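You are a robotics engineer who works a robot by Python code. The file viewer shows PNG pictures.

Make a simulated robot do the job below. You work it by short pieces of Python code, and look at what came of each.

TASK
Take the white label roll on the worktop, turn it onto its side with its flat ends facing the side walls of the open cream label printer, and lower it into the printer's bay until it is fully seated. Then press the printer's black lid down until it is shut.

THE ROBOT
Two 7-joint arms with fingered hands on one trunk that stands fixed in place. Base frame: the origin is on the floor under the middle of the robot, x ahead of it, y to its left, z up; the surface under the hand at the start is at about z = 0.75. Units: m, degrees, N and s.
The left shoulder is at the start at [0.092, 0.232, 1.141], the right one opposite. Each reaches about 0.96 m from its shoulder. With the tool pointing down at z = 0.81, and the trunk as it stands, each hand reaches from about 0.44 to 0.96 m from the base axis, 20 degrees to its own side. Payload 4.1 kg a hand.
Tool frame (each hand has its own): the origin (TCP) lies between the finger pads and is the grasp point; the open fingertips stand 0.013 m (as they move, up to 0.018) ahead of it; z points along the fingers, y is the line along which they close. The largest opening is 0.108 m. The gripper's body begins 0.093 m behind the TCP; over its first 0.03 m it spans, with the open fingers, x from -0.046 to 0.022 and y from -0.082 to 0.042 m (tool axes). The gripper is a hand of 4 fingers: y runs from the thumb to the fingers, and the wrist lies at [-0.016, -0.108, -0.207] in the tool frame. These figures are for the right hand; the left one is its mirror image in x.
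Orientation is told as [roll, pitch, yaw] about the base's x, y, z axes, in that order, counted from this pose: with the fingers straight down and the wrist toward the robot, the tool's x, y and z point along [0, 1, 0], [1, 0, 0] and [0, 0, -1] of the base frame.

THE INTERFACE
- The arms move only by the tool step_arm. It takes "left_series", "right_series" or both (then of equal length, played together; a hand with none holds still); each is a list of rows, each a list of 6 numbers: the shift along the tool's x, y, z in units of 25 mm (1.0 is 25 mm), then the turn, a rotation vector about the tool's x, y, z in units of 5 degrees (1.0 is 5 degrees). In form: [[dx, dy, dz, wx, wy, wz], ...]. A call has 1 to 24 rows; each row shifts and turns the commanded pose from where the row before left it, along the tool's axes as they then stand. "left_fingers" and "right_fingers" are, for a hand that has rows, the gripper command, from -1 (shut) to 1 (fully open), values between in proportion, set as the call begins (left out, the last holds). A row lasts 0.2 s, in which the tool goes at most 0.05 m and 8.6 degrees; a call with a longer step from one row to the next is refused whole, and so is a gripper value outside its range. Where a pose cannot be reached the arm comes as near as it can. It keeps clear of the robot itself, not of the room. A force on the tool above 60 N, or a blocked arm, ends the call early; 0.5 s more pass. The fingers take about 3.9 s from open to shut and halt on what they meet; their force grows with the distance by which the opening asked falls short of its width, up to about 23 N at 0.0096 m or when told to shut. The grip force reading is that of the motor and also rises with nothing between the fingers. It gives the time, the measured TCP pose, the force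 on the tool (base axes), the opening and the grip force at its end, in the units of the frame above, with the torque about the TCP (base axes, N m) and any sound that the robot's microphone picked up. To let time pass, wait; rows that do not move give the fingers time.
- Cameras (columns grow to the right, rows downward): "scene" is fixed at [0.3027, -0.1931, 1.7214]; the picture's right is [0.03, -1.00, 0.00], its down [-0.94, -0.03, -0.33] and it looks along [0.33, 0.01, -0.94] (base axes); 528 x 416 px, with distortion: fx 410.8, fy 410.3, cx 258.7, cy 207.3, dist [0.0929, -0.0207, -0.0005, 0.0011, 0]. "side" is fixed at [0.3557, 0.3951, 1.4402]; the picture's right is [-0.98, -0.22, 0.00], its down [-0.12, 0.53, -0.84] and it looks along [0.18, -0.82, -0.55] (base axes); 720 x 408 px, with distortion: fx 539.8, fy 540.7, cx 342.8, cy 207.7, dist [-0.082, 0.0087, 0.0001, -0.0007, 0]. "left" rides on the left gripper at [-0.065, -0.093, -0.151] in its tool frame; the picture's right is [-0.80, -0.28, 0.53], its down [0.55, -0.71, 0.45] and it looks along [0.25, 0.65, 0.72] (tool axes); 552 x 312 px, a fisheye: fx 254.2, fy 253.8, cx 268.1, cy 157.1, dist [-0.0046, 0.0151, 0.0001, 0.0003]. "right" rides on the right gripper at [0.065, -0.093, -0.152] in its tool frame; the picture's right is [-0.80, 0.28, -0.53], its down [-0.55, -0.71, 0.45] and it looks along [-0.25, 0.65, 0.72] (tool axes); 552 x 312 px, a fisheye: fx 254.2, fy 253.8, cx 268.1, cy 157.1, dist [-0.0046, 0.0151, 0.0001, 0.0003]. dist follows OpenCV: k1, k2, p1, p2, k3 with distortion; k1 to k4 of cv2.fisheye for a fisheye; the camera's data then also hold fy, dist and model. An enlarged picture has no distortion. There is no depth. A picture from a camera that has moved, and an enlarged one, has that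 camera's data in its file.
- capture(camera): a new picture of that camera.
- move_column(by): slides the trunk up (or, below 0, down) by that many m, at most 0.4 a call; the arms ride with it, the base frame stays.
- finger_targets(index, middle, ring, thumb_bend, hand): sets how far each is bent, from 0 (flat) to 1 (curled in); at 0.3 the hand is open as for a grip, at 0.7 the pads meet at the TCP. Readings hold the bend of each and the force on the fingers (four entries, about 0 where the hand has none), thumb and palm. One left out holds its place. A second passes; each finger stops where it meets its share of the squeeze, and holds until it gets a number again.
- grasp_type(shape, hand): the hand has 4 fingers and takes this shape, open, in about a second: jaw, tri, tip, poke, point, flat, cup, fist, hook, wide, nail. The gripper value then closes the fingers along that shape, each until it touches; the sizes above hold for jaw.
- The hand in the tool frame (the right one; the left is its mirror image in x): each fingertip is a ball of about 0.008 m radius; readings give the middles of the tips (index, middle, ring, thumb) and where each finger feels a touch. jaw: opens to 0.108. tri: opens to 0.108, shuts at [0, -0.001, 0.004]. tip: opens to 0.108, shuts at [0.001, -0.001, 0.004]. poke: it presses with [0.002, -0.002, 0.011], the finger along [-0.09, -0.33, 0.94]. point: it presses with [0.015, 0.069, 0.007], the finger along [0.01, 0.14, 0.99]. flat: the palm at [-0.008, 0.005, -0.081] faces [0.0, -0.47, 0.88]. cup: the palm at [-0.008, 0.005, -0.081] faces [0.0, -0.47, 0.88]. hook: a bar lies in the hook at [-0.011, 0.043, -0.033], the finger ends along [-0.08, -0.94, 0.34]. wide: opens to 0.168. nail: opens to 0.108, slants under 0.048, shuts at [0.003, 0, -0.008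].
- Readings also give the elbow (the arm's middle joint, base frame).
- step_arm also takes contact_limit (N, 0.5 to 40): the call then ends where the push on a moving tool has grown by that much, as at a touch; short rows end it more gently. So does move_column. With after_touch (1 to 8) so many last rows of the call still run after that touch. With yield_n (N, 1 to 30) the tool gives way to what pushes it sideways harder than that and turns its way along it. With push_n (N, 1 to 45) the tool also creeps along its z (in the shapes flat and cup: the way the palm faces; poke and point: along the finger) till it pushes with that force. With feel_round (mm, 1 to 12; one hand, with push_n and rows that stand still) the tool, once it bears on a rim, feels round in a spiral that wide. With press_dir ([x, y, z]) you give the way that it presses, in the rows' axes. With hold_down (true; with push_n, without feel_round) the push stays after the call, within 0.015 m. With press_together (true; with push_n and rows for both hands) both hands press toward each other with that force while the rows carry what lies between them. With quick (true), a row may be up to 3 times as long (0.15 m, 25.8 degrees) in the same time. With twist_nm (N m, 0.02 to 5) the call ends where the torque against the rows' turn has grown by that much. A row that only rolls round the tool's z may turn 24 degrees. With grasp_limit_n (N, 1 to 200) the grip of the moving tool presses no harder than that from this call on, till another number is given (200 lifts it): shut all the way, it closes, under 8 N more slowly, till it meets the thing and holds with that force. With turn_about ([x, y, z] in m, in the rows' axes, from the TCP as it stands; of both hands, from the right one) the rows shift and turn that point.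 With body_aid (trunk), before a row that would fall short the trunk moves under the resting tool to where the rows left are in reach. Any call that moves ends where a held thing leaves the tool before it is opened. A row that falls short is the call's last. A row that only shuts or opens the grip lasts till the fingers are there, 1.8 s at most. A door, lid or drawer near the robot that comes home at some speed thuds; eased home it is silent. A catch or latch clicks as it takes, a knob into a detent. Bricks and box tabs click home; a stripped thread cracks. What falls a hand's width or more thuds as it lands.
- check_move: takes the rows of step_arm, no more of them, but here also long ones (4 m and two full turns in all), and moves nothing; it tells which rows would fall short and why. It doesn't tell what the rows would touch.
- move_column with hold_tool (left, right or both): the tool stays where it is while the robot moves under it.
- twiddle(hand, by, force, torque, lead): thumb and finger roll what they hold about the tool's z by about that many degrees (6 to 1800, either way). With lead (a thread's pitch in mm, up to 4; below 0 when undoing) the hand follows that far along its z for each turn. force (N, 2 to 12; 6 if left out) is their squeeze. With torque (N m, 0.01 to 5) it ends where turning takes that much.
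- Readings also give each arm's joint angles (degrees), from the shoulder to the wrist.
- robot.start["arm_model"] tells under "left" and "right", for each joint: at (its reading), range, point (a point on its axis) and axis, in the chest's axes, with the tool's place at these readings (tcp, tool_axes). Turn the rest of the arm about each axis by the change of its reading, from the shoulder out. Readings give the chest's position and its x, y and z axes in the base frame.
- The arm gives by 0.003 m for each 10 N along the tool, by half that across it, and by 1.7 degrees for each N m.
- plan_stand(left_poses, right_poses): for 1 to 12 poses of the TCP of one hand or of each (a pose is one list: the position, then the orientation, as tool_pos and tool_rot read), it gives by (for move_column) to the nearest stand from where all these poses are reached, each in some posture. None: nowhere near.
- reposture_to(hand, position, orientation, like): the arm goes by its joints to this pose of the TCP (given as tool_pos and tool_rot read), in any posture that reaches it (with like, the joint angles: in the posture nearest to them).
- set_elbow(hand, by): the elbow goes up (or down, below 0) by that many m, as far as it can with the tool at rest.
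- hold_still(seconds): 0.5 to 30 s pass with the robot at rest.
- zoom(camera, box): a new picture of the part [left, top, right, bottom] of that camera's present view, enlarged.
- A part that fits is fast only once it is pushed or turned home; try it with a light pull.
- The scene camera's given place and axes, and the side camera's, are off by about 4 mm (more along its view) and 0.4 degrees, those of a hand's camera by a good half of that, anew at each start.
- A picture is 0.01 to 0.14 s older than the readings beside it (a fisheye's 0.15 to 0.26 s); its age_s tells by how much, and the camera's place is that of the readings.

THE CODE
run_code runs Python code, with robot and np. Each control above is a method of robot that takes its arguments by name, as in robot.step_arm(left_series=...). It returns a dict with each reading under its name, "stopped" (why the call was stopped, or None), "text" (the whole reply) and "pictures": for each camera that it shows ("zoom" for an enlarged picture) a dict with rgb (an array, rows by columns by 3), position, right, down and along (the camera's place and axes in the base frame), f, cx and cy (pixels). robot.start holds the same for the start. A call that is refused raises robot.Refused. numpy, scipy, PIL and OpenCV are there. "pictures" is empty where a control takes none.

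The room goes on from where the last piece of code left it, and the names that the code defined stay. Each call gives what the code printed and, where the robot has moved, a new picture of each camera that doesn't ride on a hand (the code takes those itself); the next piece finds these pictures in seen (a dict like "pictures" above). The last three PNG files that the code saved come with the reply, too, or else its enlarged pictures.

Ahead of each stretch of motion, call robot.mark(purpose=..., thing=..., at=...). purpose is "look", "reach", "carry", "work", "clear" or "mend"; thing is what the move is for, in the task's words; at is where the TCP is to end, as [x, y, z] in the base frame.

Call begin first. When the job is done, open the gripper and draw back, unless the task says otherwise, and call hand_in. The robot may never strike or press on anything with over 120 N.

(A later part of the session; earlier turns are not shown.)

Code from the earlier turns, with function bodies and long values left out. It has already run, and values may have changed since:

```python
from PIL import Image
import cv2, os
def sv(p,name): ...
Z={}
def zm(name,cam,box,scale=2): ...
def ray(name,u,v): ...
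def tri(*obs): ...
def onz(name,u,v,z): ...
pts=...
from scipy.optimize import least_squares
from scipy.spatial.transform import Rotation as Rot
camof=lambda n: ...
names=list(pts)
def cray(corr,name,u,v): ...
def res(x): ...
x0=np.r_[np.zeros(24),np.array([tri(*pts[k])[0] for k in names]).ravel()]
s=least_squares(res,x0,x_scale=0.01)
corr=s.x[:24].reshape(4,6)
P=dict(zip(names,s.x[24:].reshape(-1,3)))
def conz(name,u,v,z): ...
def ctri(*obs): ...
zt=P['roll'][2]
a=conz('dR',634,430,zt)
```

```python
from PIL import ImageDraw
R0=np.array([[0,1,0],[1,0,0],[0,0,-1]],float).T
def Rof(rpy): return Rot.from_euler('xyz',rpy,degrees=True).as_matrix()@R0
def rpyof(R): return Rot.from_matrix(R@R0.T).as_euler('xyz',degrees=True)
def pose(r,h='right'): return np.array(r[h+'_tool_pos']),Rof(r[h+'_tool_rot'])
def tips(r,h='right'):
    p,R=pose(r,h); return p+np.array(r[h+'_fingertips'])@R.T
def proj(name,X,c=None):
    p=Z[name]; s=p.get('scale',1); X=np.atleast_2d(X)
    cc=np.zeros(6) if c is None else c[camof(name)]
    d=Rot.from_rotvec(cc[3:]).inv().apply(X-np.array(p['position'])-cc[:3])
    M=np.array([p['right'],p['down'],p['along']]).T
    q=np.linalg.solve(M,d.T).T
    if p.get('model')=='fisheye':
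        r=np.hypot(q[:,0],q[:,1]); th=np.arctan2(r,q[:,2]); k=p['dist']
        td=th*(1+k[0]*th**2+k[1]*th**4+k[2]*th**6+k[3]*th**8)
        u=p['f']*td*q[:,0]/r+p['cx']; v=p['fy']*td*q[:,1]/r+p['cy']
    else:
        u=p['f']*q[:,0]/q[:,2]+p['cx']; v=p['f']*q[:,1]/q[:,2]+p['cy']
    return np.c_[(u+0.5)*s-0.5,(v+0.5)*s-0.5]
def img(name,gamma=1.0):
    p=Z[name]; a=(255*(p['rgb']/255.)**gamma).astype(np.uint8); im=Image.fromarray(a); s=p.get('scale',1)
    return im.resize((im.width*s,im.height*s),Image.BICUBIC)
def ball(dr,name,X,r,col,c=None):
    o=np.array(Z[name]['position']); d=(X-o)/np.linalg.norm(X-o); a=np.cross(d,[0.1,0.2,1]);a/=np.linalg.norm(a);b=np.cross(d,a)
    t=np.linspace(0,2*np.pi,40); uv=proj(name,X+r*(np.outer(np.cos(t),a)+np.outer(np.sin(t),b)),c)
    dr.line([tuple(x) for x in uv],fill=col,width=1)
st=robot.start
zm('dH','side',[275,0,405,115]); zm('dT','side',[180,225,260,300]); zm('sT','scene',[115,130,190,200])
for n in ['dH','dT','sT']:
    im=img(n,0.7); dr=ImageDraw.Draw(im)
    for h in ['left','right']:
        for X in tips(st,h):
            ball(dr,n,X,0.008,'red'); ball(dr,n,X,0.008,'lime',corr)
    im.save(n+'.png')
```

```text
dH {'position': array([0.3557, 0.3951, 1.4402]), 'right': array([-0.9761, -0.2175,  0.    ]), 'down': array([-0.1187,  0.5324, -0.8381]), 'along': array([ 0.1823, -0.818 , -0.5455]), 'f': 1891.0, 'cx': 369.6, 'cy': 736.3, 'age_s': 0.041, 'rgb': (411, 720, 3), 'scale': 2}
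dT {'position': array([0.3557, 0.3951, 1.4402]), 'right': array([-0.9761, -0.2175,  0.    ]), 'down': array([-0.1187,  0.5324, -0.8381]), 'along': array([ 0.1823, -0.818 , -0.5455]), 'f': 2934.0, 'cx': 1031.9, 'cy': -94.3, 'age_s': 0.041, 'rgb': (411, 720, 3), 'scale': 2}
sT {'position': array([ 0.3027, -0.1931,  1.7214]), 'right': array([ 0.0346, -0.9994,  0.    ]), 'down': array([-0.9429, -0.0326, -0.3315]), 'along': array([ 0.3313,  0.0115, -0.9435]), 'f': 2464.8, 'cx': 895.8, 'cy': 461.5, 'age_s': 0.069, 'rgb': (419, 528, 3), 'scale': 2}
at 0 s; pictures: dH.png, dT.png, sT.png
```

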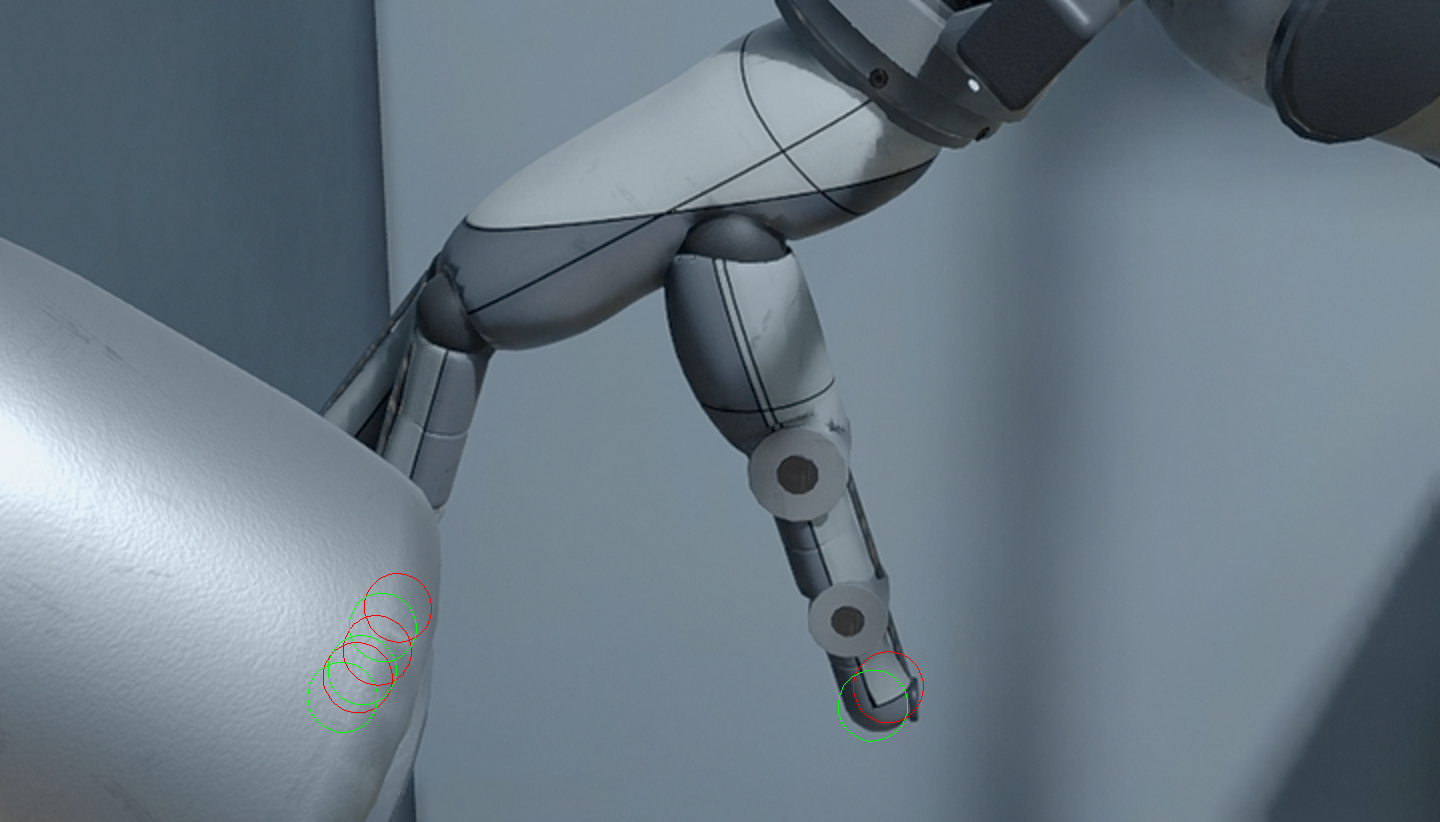

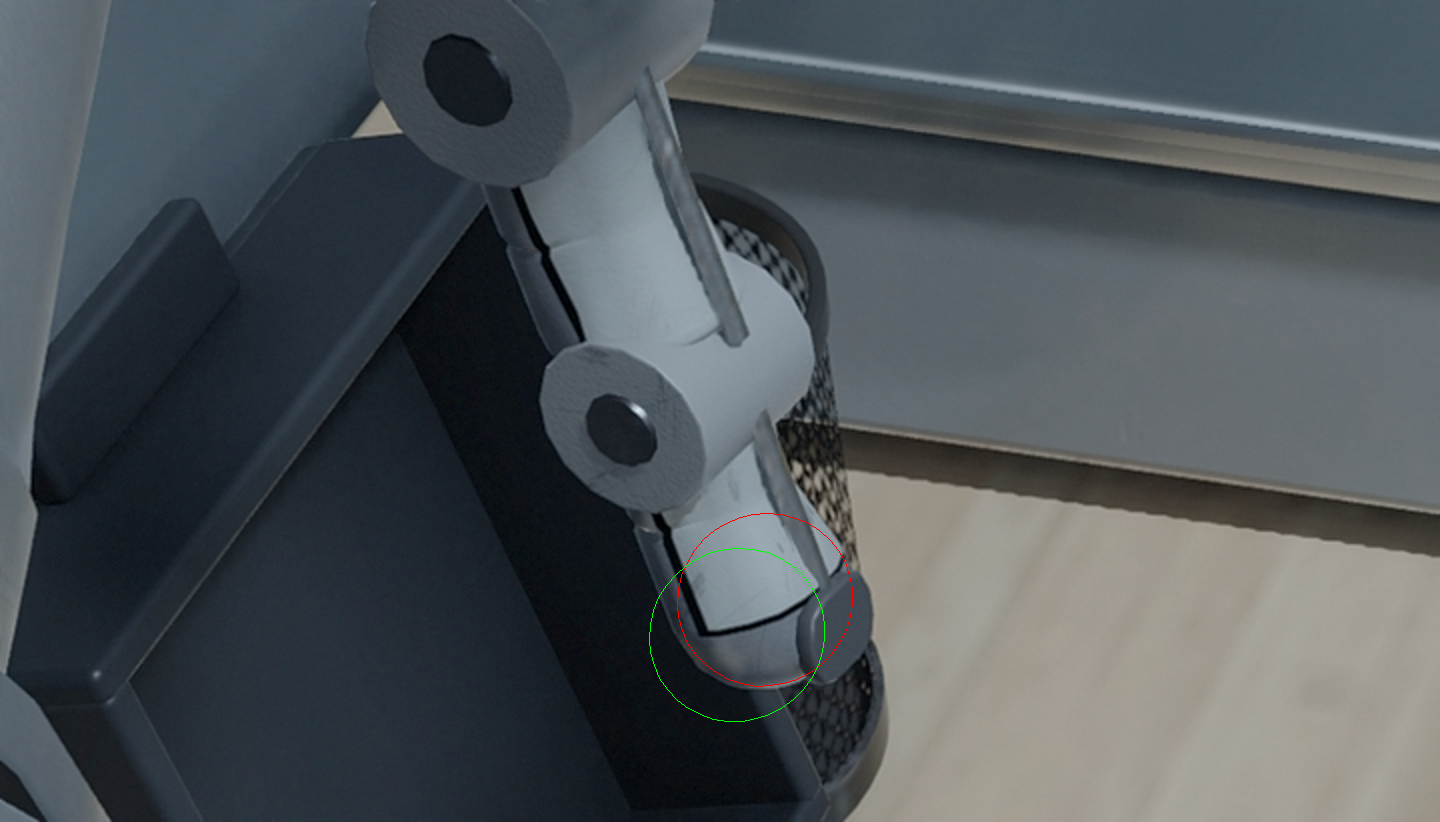

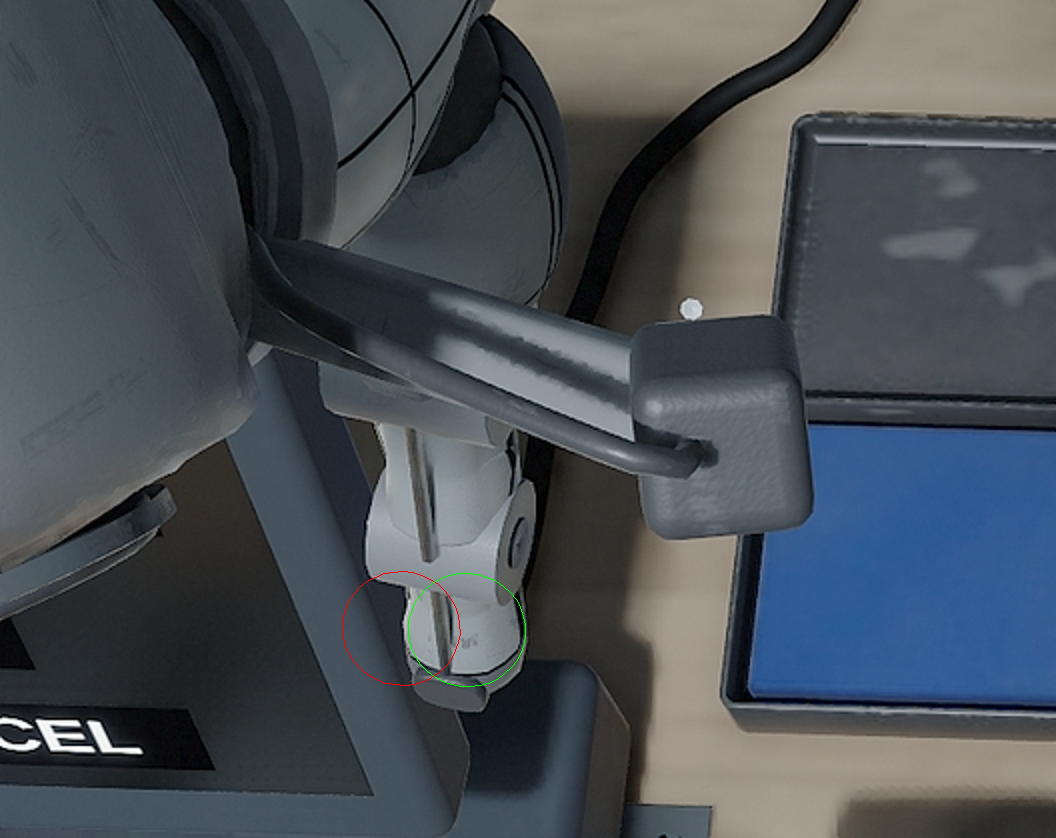

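```python
zm('rF','right',[190,90,400,312]); zm('sS','scene',[290,110,440,330]); zm('dS','side',[200,145,440,300])
im=img('rF',0.7); dr=ImageDraw.Draw(im)
for X in tips(st,'right'):
    ball(dr,'rF',X,0.008,'red'); ball(dr,'rF',X,0.008,'lime',corr)
im.save('rF.png')
print(proj('sT',Z['left0']['position'],corr),proj('dH',Z['right0']['position'],corr),proj('dH',Z['right0']['position']))
```

```text
rF {'position': array([ 0.4701, -0.3454,  1.2713]), 'right': array([ 0.284 , -0.7989,  0.5304]), 'down': array([-0.7063, -0.5484, -0.4477]), 'along': array([ 0.6485, -0.2475, -0.7199]), 'f': 510.7, 'cx': 199.5, 'cy': 152.5, 'age_s': 0.176, 'rgb': (552, 552, 3), 'scale': 2}
sS {'position': array([ 0.3027, -0.1931,  1.7214]), 'right': array([ 0.0346, -0.9994,  0.    ]), 'down': array([-0.9429, -0.0326, -0.3315]), 'along': array([ 0.3313,  0.0115, -0.9435]), 'f': 786.2, 'cx': 63.9, 'cy': 185.2, 'age_s': 0.069, 'rgb': (419, 528, 3), 'scale': 2}
dS {'position': array([0.3557, 0.3951, 1.4402]), 'right': array([-0.9761, -0.2175,  0.    ]), 'down': array([-0.1187,  0.5324, -0.8381]), 'along': array([ 0.1823, -0.818 , -0.5455]), 'f': 1424.7, 'cx': 420.7, 'cy': 166.2, 'age_s': 0.041, 'rgb': (411, 720, 3), 'scale': 2}
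[[707.156  381.3624]] [[979.8573  91.9413]] [[999.7675  71.8527]]
at 0 s; pictures: sS.png, dS.png, rF.png
```

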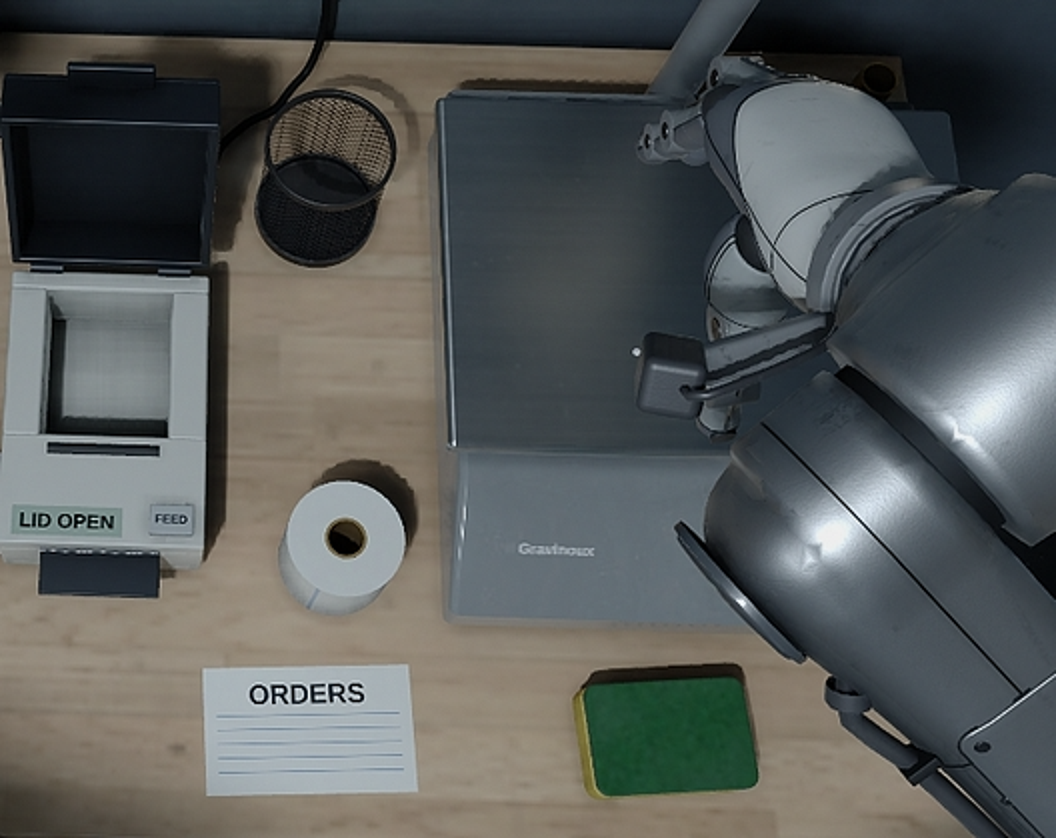

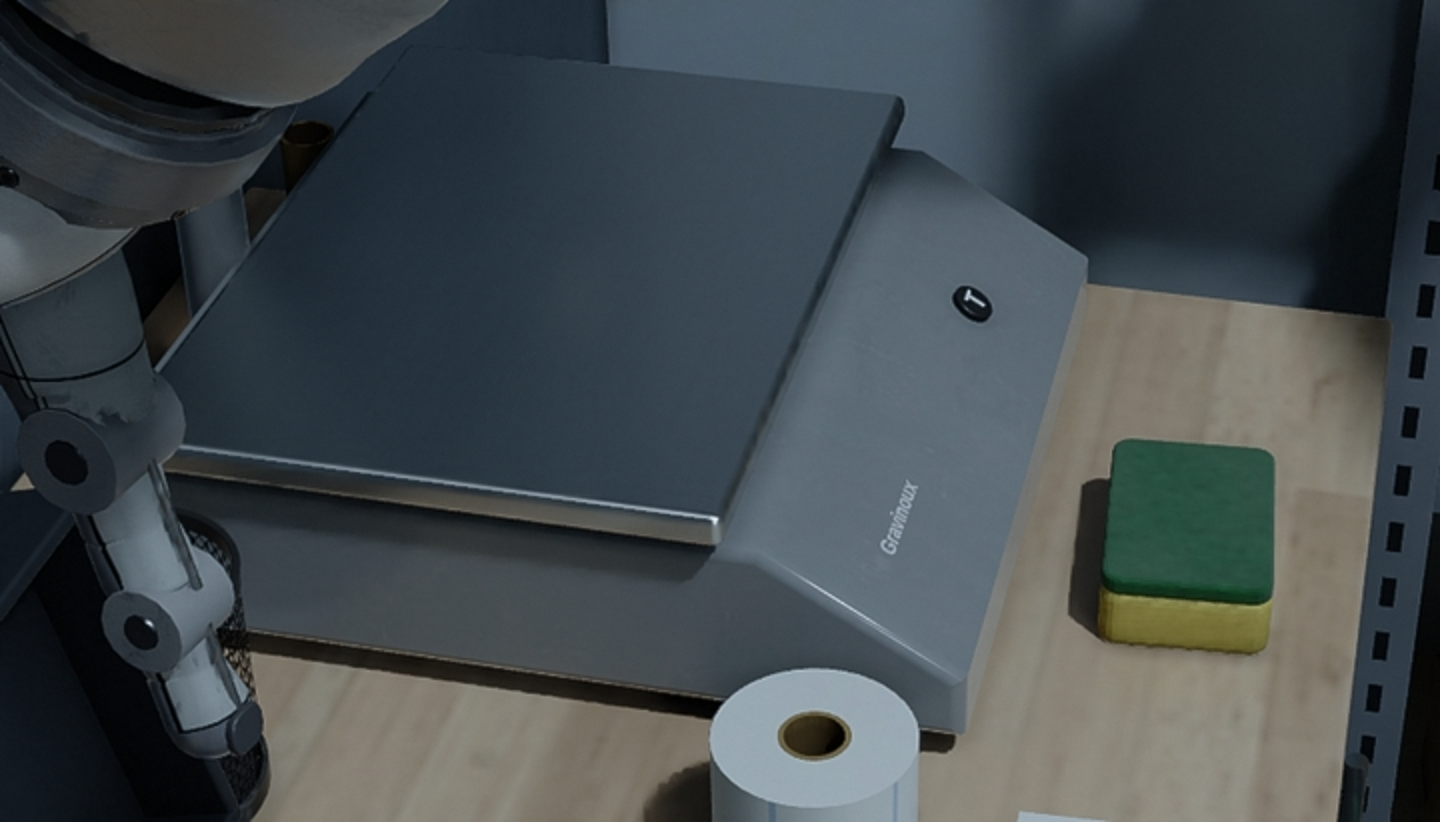

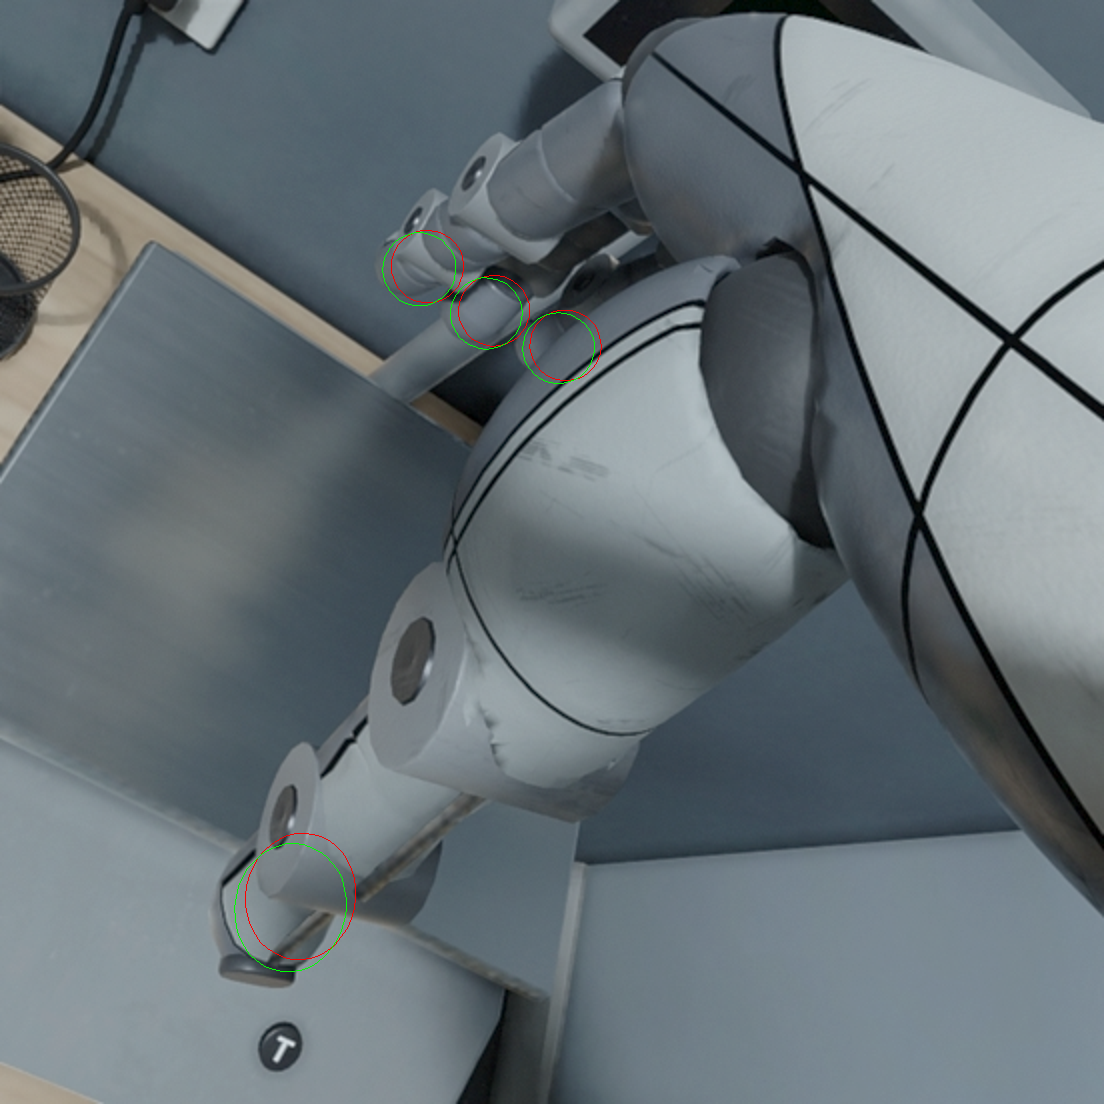

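```python
TR=tips(st,'right'); TL=tips(st,'left')
known=[(TR[3],('dH',876,695)),(TL[3],('dT',760,597)),(TL[3],('sT',465,640)),(TR[3],('rF',275,903)),(TR[0],('rF',415,267)),(TR[1],('rF',484,310)),(TR[3],('sS',720,415)),(TR[0],('sS',658,143))]
pts['T']=[('dS',972,300),('rF',281,1047)]
pts['cardBL']=[('sS',203,668),('rR',414,489),('lA',979,742)]
pts['cardFL']=[('sS',207,796),('rR',172,756)]
pts['cardFR']=[('sS',417,791),('rR',617,853)]
names=list(pts)
def res2(x):
    r=list(res(x)); corr=x[:24].reshape(4,6); X=dict(zip(names,x[24:].reshape(-1,3)))
    for Xk,ob in known:
        o,d=cray(corr,*ob); r+=list(np.cross(Xk-o,d)/0.001)
    z=np.array([X[k][2] for k in names if k.startswith('card')]); r+=list((z-z.mean())/0.0005)
    return np.array(r)
x0=np.r_[np.zeros(24),np.array([ctri(*pts[k])[0] for k in names]).ravel()]
s=least_squares(res2,x0,x_scale=0.01); corr=s.x[:24].reshape(4,6); print(s.cost); print(corr[:,:3]*1000,np.degrees(corr[:,3:]))
P=dict(zip(names,s.x[24:].reshape(-1,3)))
cov=np.linalg.inv(s.jac.T@s.jac); sd=np.sqrt(np.diag(cov))[24:].reshape(-1,3)
for i,k in enumerate(P): print(k,P[k],sd[i]*1000)
print('platter FL top',ctri(('sS',452,443),('dS',716,520)))
print('scale FL top',ctri(('sS',456,612),('dS',962,680)))
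print('scale FL bottom',ctri(('sS',447,622),('dS',960,733)))
print('scale shoulder',ctri(('sS',463,465),('dS',755,557)))
print('sponge',ctri(('sS',586,687),('dS',1104,583)),ctri(('sS',598,795),('dS',1272,594)))
print('table edge',conz('dS',1388,320,0.757),conz('dS',1338,800,0.757),conz('rR',0,848,0.757), 'back',conz('sS',200,38,0.757))
print('lid tab R',ctri(('sL',648,82),('dL',545,78)),'lid outer TR',ctri(('sL',835,124),('dL',612,50)))
for n,uv in [('MCP',(443,307)),('thMCP',(797,475)),('thIP',(847,621)),('thCMC',(735,245)),('palm',(560,338)),('back',(600,140)),('flange lo',(975,140))]:
    o,d=cray(corr,'dH',*uv); p,R=pose(st); X=o+d*((p[1]+0.01)-o[1])/d[1]; print(n,R.T@(X-p))
```

```text
26.971468341035763
[[ 0.5052  2.2567  2.4094]
 [-1.384   2.864   0.168 ]
 [-0.473  -0.7281 -1.7176]
 [ 2.648  -2.1088 -1.1346]] [[ 0.5472  0.1694 -0.1059]
 [-0.1831 -0.1258 -0.1742]
 [ 0.0998  0.0093  0.1352]
 [-0.1642 -0.0882 -0.2591]]
bayBL [ 0.6708 -0.1199  0.8177] [1.0399 0.8557 1.7087]
bayBR [ 0.6696 -0.1979  0.8187] [1.0247 0.8648 1.7228]
bayFL [ 0.5765 -0.1192  0.8193] [0.9042 0.8259 1.6149]
bayFR [ 0.5759 -0.1973  0.8187] [0.8871 0.8329 1.6356]
oFL [ 0.5099 -0.0981  0.8188] [0.8651 0.828  1.5825]
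oFR [ 0.5096 -0.2204  0.8177] [0.8352 0.8379 1.6186]
oBL [ 0.6811 -0.0978  0.8192] [1.1099 0.9162 1.8108]
oBR [ 0.6814 -0.22    0.818 ] [1.0912 0.9577 1.8467]
floorBR [ 0.6689 -0.1963  0.7698] [1.1496 1.009  2.0348]
roll [ 0.5186 -0.3033  0.8165] [0.8438 0.9206 1.7159]
cardBR [ 0.455  -0.348   0.7555] [0.93   1.0858 1.9743]
lidTL [ 0.7191 -0.0989  0.9452] [1.0216 0.8108 1.423 ]
lidBL [ 0.6851 -0.098   0.8258] [1.1071 0.9099 1.7882]
lidBR [ 0.6859 -0.22    0.8242] [1.0905 0.9513 1.827 ]
trayL [ 0.4825 -0.1231  0.8025] [0.8703 0.8411 1.634 ]
trayR [ 0.4825 -0.1941  0.8034] [0.85   0.8452 1.6496]
seamR [ 0.576  -0.2201  0.8184] [0.8942 0.8492 1.6564]
T [ 0.5143 -0.5737  0.8212] [1.0881 2.6221 2.8697]
cardBL [ 0.4489 -0.2227  0.7558] [0.9529 0.9253 2.0262]
cardFL [ 0.3735 -0.2262  0.7556] [1.0054 0.9663 2.0467]
cardFR [ 0.3803 -0.3512  0.7556] [1.0107 1.0958 2.0515]
platter FL top (array([ 0.5661, -0.3595,  0.8571]), [0.3, 0.3])
scale FL top (array([ 0.4811, -0.3709,  0.7921]), [0.3, 0.3])
scale FL bottom (array([ 0.4802, -0.3698,  0.7684]), [0.6, 0.6])
scale shoulder (array([ 0.5572, -0.3695,  0.836 ]), [2.4, 2.4])
sponge (array([ 0.4407, -0.4474,  0.7837]), [0.1, 0.1]) (array([ 0.3787, -0.4495,  0.7873]), [0.2, 0.2])
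table edge [ 0.3471 -0.6973  0.757 ] [ 0.3463 -0.3761  0.757 ] [ 0.3492 -0.2111  0.757 ] back [ 0.8886 -0.2127  0.757 ]
lid tab R (array([ 0.7494, -0.1837,  0.9554]), [0.6, 0.6]) lid outer TR (array([ 0.7513, -0.2198,  0.9383]), [0.5, 0.5])
MCP [ 0.0099  0.0333 -0.0867]
thMCP [ 0.0102 -0.0458 -0.0546]
thIP [ 0.0102 -0.0574 -0.0223]
thCMC [ 0.0101 -0.0321 -0.1035]
palm [ 0.01    0.007  -0.0815]
back [ 0.01   -0.003  -0.1238]
flange lo [ 0.0103 -0.083  -0.1276]
at 0 s; pictures: none, as the robot has not moved
```

```python
from scipy.spatial.transform import Slerp
from scipy.interpolate import PchipInterpolator, CubicSpline
ZT=0.7555; RC=np.array([0.5186,-0.3033]); RR=0.0347; RH=0.061
up=np.array([0,0,1.])
def Rpick(psi,al):
    psi,al=np.radians([psi,al]); f=np.array([np.cos(psi),np.sin(psi),0])
    z=f*np.cos(al)-up*np.sin(al); x=up*np.cos(al)+f*np.sin(al); return np.array([x,np.cross(z,x),z]).T,f
def Rplace(al,ph):
    al=np.radians(al); x=np.array([0,np.cos(al),-np.sin(al)]); y=np.array([1.,0,0])
    return Rot.from_euler('y',-ph,degrees=True).as_matrix()@np.array([x,y,np.cross(x,y)]).T
def seg(a,b,r0,r1=None,n=5):
    r1=r0 if r1 is None else r1
    return [np.r_[np.array(a)*(1-t)+np.array(b)*t,r0*(1-t)+r1*t] for t in np.linspace(0,1,n)]
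def handmodel(w):
    h=w/2+0.008; k=(0.062-h); zt=0.004+0.3*k if k<0.02 else 0.009
    S={}
    S['index']=seg((0.012,0.033,-0.085),(0.01,0.05-0.45*k,-0.04),0.011)+seg((0.01,0.05-0.45*k,-0.04),(0.009,h,zt),0.011,0.008)
    S['middle']=seg((-0.01,0.036,-0.085),(-0.01,0.067-0.45*k,-0.045),0.011)+seg((-0.01,0.067-0.45*k,-0.045),(-0.01,h,zt),0.011,0.008)
    S['ring']=seg((-0.033,0.033,-0.087),(-0.031,0.065-0.45*k,-0.048),0.012)+seg((-0.031,0.065-0.45*k,-0.048),(-0.028,h,zt-0.004),0.012,0.008)
    S['thumb']=seg((0,-0.032,-0.103),(-0.004,-0.046+0.3*k,-0.055),0.017,0.014)+seg((-0.004,-0.046+0.3*k,-0.055),(-0.006,-h,zt-0.002),0.014,0.008)
    S['palm']=sum([seg((x,0.025,-0.092),(x,-0.05,-0.135),0.018) for x in(-0.033,-0.013,0.007)],[])
    S['wrist']=seg((-0.016,-0.066,-0.153),(-0.016,-0.108,-0.207),0.042,0.07)
    S['cam']=[np.array([0.068,-0.1,-0.16,0.025])]
    return {k:np.array(v) for k,v in S.items()}
boxes={'table':((0.347,-0.7,0.70),(0.89,0.6,ZT)),'printer':((0.51,-0.2205,ZT),(0.681,-0.098,0.8185)),'feed':((0.512,-0.215,0.81),(0.533,-0.187,0.826)),'tray':((0.482,-0.195,0.8),(0.51,-0.123,0.806)),
'platter':((0.565,-0.66,0.84),(0.80,-0.358,0.86)),'scale':((0.557,-0.66,ZT),(0.80,-0.366,0.84)),'sponge':((0.375,-0.55,ZT),(0.445,-0.445,0.787)),'parcel':((0.50,-0.07,ZT),(0.645,0.03,0.82)),'wall':((0.889,-1,0),(1,1,2)),'cup':((0.70,-0.33,ZT),(0.79,-0.25,0.86)),'term':((0.48,0.04,ZT),(0.75,0.35,0.84)),'disp':((0.6,0.06,ZT),(0.75,0.35,1.02))}
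for i in range(5): boxes['slope%d'%i]=((0.479+i*0.0155,-0.66,ZT),(0.557,-0.366,0.792+(i+1)*0.009))
def sdbox(X,b):
    lo,hi=np.array(b[0]),np.array(b[1]); q=np.abs(X-(lo+hi)/2)-(hi-lo)/2
    return np.linalg.norm(np.maximum(q,0),axis=1)+np.minimum(q.max(1),0)
def sdroll(X):
    q=np.c_[np.linalg.norm(X[:,:2]-RC,axis=1)-RR,np.abs(X[:,2]-ZT-RH/2)-RH/2]
    return np.linalg.norm(np.maximum(q,0),axis=1)+np.minimum(q.max(1),0)
pl,Rl=pose(st,'left'); LS=np.vstack(list(handmodel(0.108).values())); LS[:,0]*=-1; LS[:,:3]=pl+LS[:,:3]@Rl.T
def clear(p,R,w,roll=True,n=3):
    out=[]
    for k,S in handmodel(w).items():
        X=p+S[:,:3]@R.T
        for bn,b in boxes.items(): out.append((round(float((sdbox(X,b)-S[:,3]).min())*1000,1),k,bn))
        if roll: out.append((round(float((sdroll(X)-S[:,3]).min())*1000,1),k,'roll'))
        out.append((round(float((np.linalg.norm(X[:,None]-LS[None,:,:3],axis=2)-S[:,3:4]-LS[None,:,3]).min())*1000,1),k,'lefthand'))
    return sorted(out)[:n]
def torows(poses):
    rows=[]
    for (p0,Ra),(p1,Rb) in zip(poses[:-1],poses[1:]):
        rows.append([float(v) for v in np.r_[Ra.T@(p1-p0)/0.025,np.degrees(Rot.from_matrix(Ra.T@Rb).as_rotvec())/5]])
    return rows
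def rint(Ra,Rb,t): return Ra@Rot.from_rotvec(Rot.from_matrix(Ra.T@Rb).as_rotvec()*t).as_matrix()
for psi in (-10,-20,-30):
    Rg,f=Rpick(psi,20); pg=np.r_[RC,ZT+0.044]-0.012*f
    print(psi,pg,rpyof(Rg),'wrist',pg+Rg@[-0.016,-0.108,-0.207],clear(pg,Rg,0.092,n=7))
    Rp=Rplace(20,17); pp=np.array([0.628,-0.146,0.82])
    print(robot.plan_stand(right_poses=[list(map(float,np.r_[pg,rpyof(Rg)])),list(map(float,np.r_[pp,rpyof(Rp)]))])['text'])
    pre=pg-0.05*f+0.04*up
    print(np.degrees(Rot.from_matrix(pose(st)[1].T@Rg).magnitude()),np.degrees(Rot.from_matrix(Rp.T@Rg).magnitude()))
    print(robot.check_move(right_series=torows([pose(st),(pre,Rg),(pg,Rg),(pg+0.09*up,Rg),(pp+0.08*up,Rp),(pp,Rp)]))['text'])
```

```text
-10 [ 0.5068 -0.3012  0.7995] [  70.    0. -100.] wrist [ 0.3286 -0.1601  0.8553] [(1.8, 'middle', 'slope0'), (2.0, 'index', 'slope1'), (2.7, 'index', 'slope2'), (3.1, 'index', 'slope0'), (3.2, 'middle', 'slope1'), (4.2, 'ring', 'slope0'), (5.6, 'ring', 'slope1')]
by: 0.0
116.65535685045926 116.04426060557805
right hand would fall short: row 1, 2, 3, 4, 5 (row 1: joint 1, 4 at its end (1 is at the shoulder); short by 0.204 m and 74.0 degrees; another posture of the arm reaches the last pose; with body_aid the robot looks for a place from which the rows are in reach)
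right fingertips at the last pose, as now bent (base frame): [[0.689, -0.139, 0.833], [0.688, -0.156, 0.839], [0.685, -0.172, 0.849], [0.57, -0.153, 0.804]]
-20 [ 0.5073 -0.2992  0.7995] [  70.    0. -110.] wrist [ 0.3563 -0.1293  0.8553] [(5.0, 'index', 'slope1'), (5.8, 'index', 'slope0'), (7.2, 'middle', 'slope0'), (7.5, 'middle', 'slope1'), (8.9, 'ring', 'table'), (10.1, 'index', 'slope2'), (10.4, 'index', 'roll')]
by: 0.0
124.15669469870903 121.74690429342641
right hand would fall short: row 1, 2, 3, 4, 5 (row 1: joint 2, 4, 7 at its end (1 is at the shoulder); short by 0.207 m and 79.0 degrees; another posture of the arm reaches the last pose; with body_aid the robot looks for a place from which the rows are in reach)
right fingertips at the last pose, as now bent (base frame): [[0.689, -0.138, 0.833], [0.688, -0.156, 0.839], [0.685, -0.172, 0.849], [0.57, -0.152, 0.804]]
-30 [ 0.5082 -0.2973  0.7995] [  70.    0. -120.] wrist [ 0.389  -0.1038  0.8553] [(8.8, 'thumb', 'printer'), (8.9, 'ring', 'table'), (10.0, 'index', 'slope0'), (10.2, 'index', 'slope1'), (10.4, 'index', 'roll'), (12.1, 'middle', 'roll'), (12.2, 'thumb', 'roll')]
by: 0.0
131.85363261781697 127.76871574282208
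right hand would fall short: row 1, 2, 3, 4 (row 1: joint 4, 6 at its end (1 is at the shoulder); short by 0.245 m and 99.0 degrees; another posture of the arm reaches the last pose; with body_aid the robot looks for a place from which the rows are in reach)
right fingertips at the last pose, as now bent (base frame): [[0.689, -0.139, 0.833], [0.688, -0.156, 0.839], [0.685, -0.172, 0.849], [0.57, -0.153, 0.804]]
at 0 s; pictures: scene, side
```

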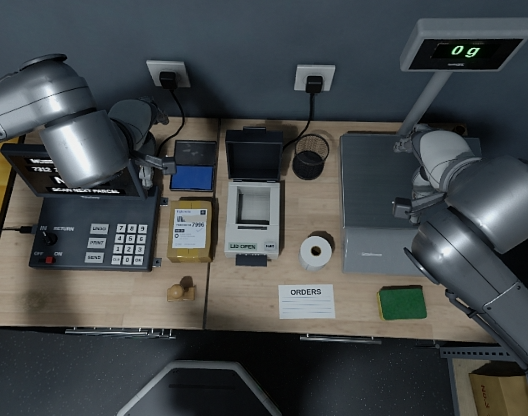

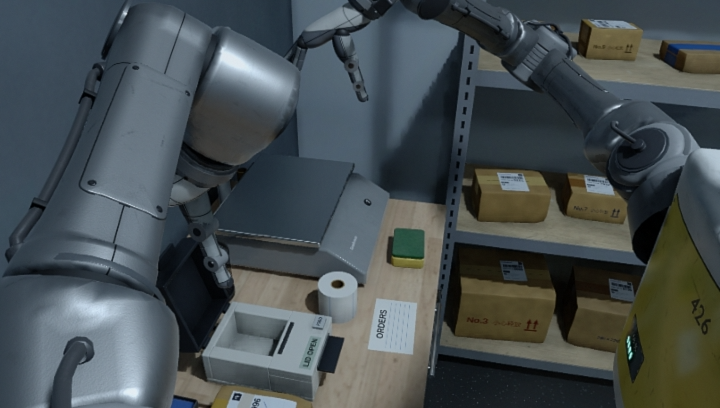

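```python
AM=st['arm_model']['right']; Q0=np.array(AM['at']); QR=np.array(AM['range']); PT=np.array(AM['point']); AX=np.array(AM['axis']); AX/=np.linalg.norm(AX,axis=1)[:,None]
CH=np.array(st['chest position']); CA=np.array(st['chest axes']).T
def rod(a,t):
    K=np.array([[0,-a[2],a[1]],[a[2],0,-a[0]],[-a[1],a[0],0]]); return np.eye(3)+np.sin(t)*K+(1-np.cos(t))*K@K
def fk(q,dz=0):
    R=np.eye(3); t=np.zeros(3); J=[];A=[]
    for i in range(7):
        J.append(R@PT[i]+t); A.append(R@AX[i])
        Ri=rod(AX[i],np.radians(q[i]-Q0[i])); t=R@(PT[i]-Ri@PT[i])+t; R=R@Ri
    p=R@np.array(AM['tcp'])+t; Rt=R@np.array(AM['tool_axes']).T
    c=CH+[0,0,dz]
    return c+CA@p,CA@Rt,c+np.array(J)@CA.T,np.array(A)@CA.T
def ik(p,R,q,dz=0,w=0.0003):
    qr=np.array(q,float)
    def f(q):
        a,B,_,_=fk(q,dz); return np.r_[(a-p)*10,Rot.from_matrix(B@R.T).as_rotvec()*2,(q-qr)*w]
    def jac(q):
        a,B,J,A=fk(q,dz); return np.vstack([np.cross(A,a-J).T*10*np.pi/180,A.T*2*np.pi/180,np.eye(7)*w])
    s=least_squares(f,np.clip(qr,QR[:,0]+1,QR[:,1]-1),jac=jac,bounds=(QR[:,0],QR[:,1]),max_nfev=60)
    return s.x,np.linalg.norm(s.fun[:6])
print(fk(Q0)[0],fk(Q0)[2])
rng=np.random.default_rng(0)
def sols(p,R,dz=0,n=40):
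    out=[]
    for i in range(n):
        q,e=ik(p,R,rng.uniform(QR[:,0],QR[:,1]),dz,w=0.00002)
        if e<0.01: out.append((np.minimum(q-QR[:,0],QR[:,1]-q).min(),q))
    return sorted(out,key=lambda a:-a[0])
np.set_printoptions(precision=3)
for psi in (-12,-22):
  Rg,f=Rpick(psi,20); pg=np.r_[RC,ZT+0.044]-0.012*f
  for dz in (0,0.1,0.2):
    print(psi,dz)
    for m,q in sols(pg,Rg,dz)[:6]: print(round(m),q.round(0),fk(q,dz)[2][3])
for dz in (0,0.1,0.2):
    print('place',dz)
    for m,q in sols(pp,Rp,dz)[:6]: print(round(m),q.round(0),fk(q,dz)[2][3])
```

```text
[ 0.5577 -0.4085  1.1228] [[ 0.0688 -0.1651  1.1171]
 [ 0.0844 -0.2368  1.1234]
 [ 0.1146 -0.3475  1.1272]
 [ 0.2106 -0.5985  1.1526]
 [ 0.2892 -0.5431  1.2067]
 [ 0.449  -0.4246  1.3295]
 [ 0.4822 -0.4247  1.2857]]
-12 0
23 [-10.  -0. -22. 115. -71. -75. 145.] [ 0.033 -0.226  0.735]
17 [ -2.  18. -36. 116. -61. -95. 155.] [ 0.08  -0.34   0.747]
10 [   3.   26.  -45.  117.  -55. -105.  161.] [ 0.115 -0.388  0.766]
9 [   4.   27.  -46.  117.  -54. -106.  163.] [ 0.12  -0.394  0.769]
8 [-15. -12.  -6. 136. 119.  62. -63.] [ 0.008 -0.152  0.748]
8 [  2.  28. -31. 136. 128. 106. -39.] [ 0.113 -0.402  0.772]
-12 0.1
22 [ -9.  15. -24. 122. 119.  84. -33.] [ 0.035 -0.323  0.844]
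20 [ -3.  24. -33. 122. 125.  95. -26.] [ 0.077 -0.381  0.86 ]
12 [-18. -11.  -6. 122. 112.  55. -45.] [-0.01  -0.162  0.849]
11 [-16. -12.  -9.  99. -86. -53. 161.] [ 0.002 -0.156  0.848]
11 [-16. -11. -10.  99. -85. -55. 161.] [ 0.002 -0.161  0.846]
11 [  4.  32. -41. 121. 130. 104. -20.] [ 0.121 -0.421  0.882]
-12 0.2
33 [-10.  10. -23. 104. 113.  74. -19.] [ 0.03  -0.291  0.938]
30 [-11.   7. -20. 104. 111.  70. -21.] [ 0.022 -0.272  0.937]
25 [ -1.  23. -38. 104. 123.  90. -11.] [ 0.086 -0.369  0.956]
18 [  4.  28. -46. 103. 129.  97.  -6.] [ 0.121 -0.396  0.971]
9 [  16.   33.  -77.   87.  -34. -106. -154.] [ 0.185 -0.418  0.996]
8 [  64.   19. -132.   87. -147.  107.   68.] [ 0.425 -0.281  1.15 ]
-22 0
21 [ -5.  -2. -23. 110. -76. -86. 150.] [ 0.067 -0.216  0.734]
15 [ -7.  -8. -18. 109. -80. -79. 148.] [ 0.056 -0.175  0.739]
15 [ -7.  -8. -18. 109. -80. -79. 148.] [ 0.056 -0.174  0.739]
12 [ -9.  -7. -14. 132. 107.  80. -54.] [ 0.045 -0.182  0.738]
7 [   4.   17.  -39.  111.  -61. -108.  159.] [ 0.124 -0.329  0.747]
4 [  92.   27. -142.  132.   62. -111.  -83.] [ 0.472 -0.281  1.14 ]
-22 0.1
24 [ -6.   8. -24. 118. 112.  91. -32.] [ 0.056 -0.279  0.835]
20 [-10.  -3. -16. 118. 106.  78. -36.] [ 0.03  -0.211  0.836]
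19 [-11.  -4. -15. 118. 106.  77. -36.] [ 0.029 -0.205  0.836]
17 [-11.  -6. -14. 118. 105.  74. -37.] [ 0.026 -0.192  0.838]
6 [-12. -17.  -7.  94. -92. -62. 165.] [ 0.031 -0.126  0.852]
4 [ -7.   2. -25.  95. -75. -84. 168.] [ 0.052 -0.239  0.833]
-22 0.2
29 [ -5.   6. -24. 100. 110.  85. -17.] [ 0.062 -0.27   0.934]
26 [ -3.  10. -27. 100. 113.  89. -15.] [ 0.073 -0.289  0.936]
15 [  3.  19. -38.  99. 122. 100.  -9.] [ 0.115 -0.341  0.95 ]
12 [  67.   15. -134.   80. -132.  103.   70.] [ 0.432 -0.248  1.157]
10 [-11. -13.  -5. 100.  95.  61. -22.] [ 0.031 -0.148  0.946]
8 [  64.   18. -128.   81. -138.  107.   67.] [ 0.425 -0.272  1.148]
place 0
24 [ 108.   32. -123.  109. -137.   74.  -65.] [ 0.453 -0.271  1.26 ]
24 [ 23.   5. -31. 110. -30. -91.  26.] [ 0.249 -0.244  0.775]
22 [  95.   42. -124.  122.   25.  -86.  121.] [ 0.45  -0.358  1.19 ]
19 [ 73.  46. -98. 121.  16. -96.  99.] [ 0.424 -0.414  1.073]
19 [ 111.   29. -128.  108. -135.   71.  -60.] [ 0.45  -0.244  1.276]
17 [ 67.  45. -91. 120.  13. -98.  93.] [ 0.413 -0.42   1.041]
place 0.1
33 [ 18.  10. -38. 101. -31. -80.  39.] [ 0.216 -0.281  0.863]
33 [ 20.  14. -41. 101. -29. -82.  43.] [ 0.227 -0.299  0.87 ]
29 [ 24.  20. -49. 103. -24. -86.  51.] [ 0.254 -0.335  0.892]
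28 [ 26.  22. -51. 103. -22. -87.  54.] [ 0.262 -0.344  0.899]
28 [ 27.  23. -53. 103. -21. -87.  56.] [ 0.269 -0.352  0.905]
27 [ 28.  25. -55. 104. -19. -88.  58.] [ 0.276 -0.359  0.913]
place 0.2
38 [ 27.  24. -62.  90. -23. -77.  70.] [ 0.263 -0.357  1.004]
36 [ 30.  27. -68.  90. -20. -79.  75.] [ 0.282 -0.369  1.021]
36 [ 31.  27. -69.  90. -20. -79.  76.] [ 0.285 -0.37   1.024]
32 [ 43.  33. -86.  93. -10. -83.  90.] [ 0.341 -0.387  1.08 ]
32 [ 46.  33. -90.  93.  -7. -83.  94.] [ 0.354 -0.387  1.095]
31 [  57.   34. -106.   95.    1.  -84.  107.] [ 0.399 -0.375  1.15 ]
at 0 s; pictures: none, as the robot has not moved
```

```python
np.set_printoptions(precision=3,suppress=True)
for psi,al in ((-20,20),(-20,25),(-25,20),(-15,20),(-20,30)):
    Rg,f=Rpick(psi,al); pg=np.r_[RC,ZT+0.044]-0.012*f; pre=pg-0.03*f+0.06*up
    q1,e1=ik(pg,Rg,[-3,6,-28,112,-70,-90,150],w=0.0001); q2,e2=ik(pre,Rg,q1,w=0.0001)
    print(psi,al,q1.round(0),round(e1,4),q2.round(0),round(e2,4))
    path=[fk(Q0+(q2-Q0)*t) for t in np.linspace(0,1,21)]
    off=pose(st)[0]-path[0][0]
    poses=[pose(st)]+[(a[0]+off*(1-t),a[1]) for a,t in zip(path[1:],np.linspace(0,1,21)[1:])]
    if (psi,al)==(-20,20):
        for a in path[::2]: print(a[0].round(3),rpyof(a[1]).round(0),'elbow',a[2][3].round(3),'wrist',a[2][5].round(3),clear(a[0],a[1],0.1,n=1))
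    rows=torows(poses+[(pg,Rg)]); A=np.array(rows); print(np.linalg.norm(A[:,:3],axis=1).max()*25,np.linalg.norm(A[:,3:],axis=1).max()*5)
    print(robot.check_move(right_series=rows)['text'])
```

```text
-20 20 [ -3.   5. -28. 111. -71. -91. 151.] 0.0 [ -3.   3. -30. 121. -74. -96. 140.] 0.0
[ 0.558 -0.409  1.123] [-0. -0.  0.] elbow [ 0.211 -0.598  1.153] wrist [ 0.449 -0.425  1.329] [(238.5, 'cam', 'lefthand')]
[ 0.597 -0.41   1.071] [  3.  -3. -10.] elbow [ 0.235 -0.589  1.098] wrist [ 0.475 -0.415  1.271] [(198.6, 'thumb', 'platter')]
[ 0.626 -0.407  1.02 ] [  7.  -6. -20.] elbow [ 0.25  -0.573  1.039] wrist [ 0.49  -0.4    1.211] [(142.1, 'thumb', 'platter')]
[ 0.643 -0.399  0.971] [ 12.  -9. -31.] elbow [ 0.254 -0.551  0.98 ] wrist [ 0.494 -0.379  1.151] [(89.9, 'thumb', 'platter')]
[ 0.649 -0.387  0.927] [ 19. -11. -42.] elbow [ 0.247 -0.522  0.923] wrist [ 0.488 -0.353  1.094] [(43.6, 'thumb', 'platter')]
[ 0.644 -0.373  0.89 ] [ 27. -12. -54.] elbow [ 0.232 -0.487  0.87 ] wrist [ 0.473 -0.322  1.042] [(20.9, 'ring', 'platter')]
[ 0.628 -0.357  0.863] [ 35. -12. -65.] elbow [ 0.209 -0.446  0.824] wrist [ 0.45  -0.286  0.997] [(-10.3, 'ring', 'platter')]
[ 0.602 -0.34   0.845] [ 44. -10. -77.] elbow [ 0.18  -0.4    0.786] wrist [ 0.421 -0.248  0.962] [(-17.5, 'ring', 'platter')]
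[ 0.568 -0.323  0.839] [ 53.  -8. -88.] elbow [ 0.147 -0.35   0.758] wrist [ 0.39  -0.206  0.936] [(-17.5, 'index', 'platter')]
[ 0.526 -0.306  0.844] [ 61.  -4. -99.] elbow [ 0.113 -0.297  0.74 ] wrist [ 0.358 -0.163  0.92 ] [(-0.6, 'ring', 'slope2')]
[ 0.479 -0.289  0.859] [  70.    0. -110.] elbow [ 0.079 -0.241  0.733] wrist [ 0.328 -0.119  0.915] [(27.4, 'thumb', 'feed')]
67.08327756566688 7.023181050100216
every row is in reach
right fingertips at the last pose, as now bent (base frame): [[0.493, -0.358, 0.808], [0.486, -0.357, 0.79], [0.477, -0.353, 0.775], [0.528, -0.241, 0.794]]
-20 25 [ -2.   3. -27. 113. -68. -94. 145.] 0.0 [ -1.   1. -29. 123. -72. -99. 134.] 0.0
67.08338733269356 7.144307319875577
every row is in reach
right fingertips at the last pose, as now bent (base frame): [[0.493, -0.358, 0.807], [0.485, -0.356, 0.79], [0.475, -0.352, 0.775], [0.527, -0.241, 0.794]]
-25 20 [ -1.   2. -27. 108. -73. -95. 152.] 0.0 [ -0.   0. -29. 118. -77. -99. 142.] 0.0
67.0832891399855 7.106429971487871
every row is in reach
right fingertips at the last pose, as now bent (base frame): [[0.488, -0.355, 0.808], [0.481, -0.354, 0.79], [0.473, -0.349, 0.775], [0.533, -0.242, 0.794]]
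-15 20 [ -5.   8. -29. 114. -68. -88. 150.] 0.0 [ -5.   6. -30. 125. -70. -93. 139.] 0.0
67.0832635947443 6.917568304526469
every row is in reach
right fingertips at the last pose, as now bent (base frame): [[0.497, -0.36, 0.808], [0.491, -0.359, 0.79], [0.481, -0.357, 0.774], [0.522, -0.24, 0.794]]
-20 30 [ -0.   2. -26. 114. -65. -97. 139.] 0.0 [   1.    0.  -28.  124.  -69. -103.  128.] 0.0
67.08348647843296 7.2534895924745655
every row is in reach
right fingertips at the last pose, as now bent (base frame): [[0.494, -0.358, 0.807], [0.484, -0.356, 0.79], [0.473, -0.352, 0.777], [0.526, -0.24, 0.794]]
at 0 s; pictures: scene, side
```

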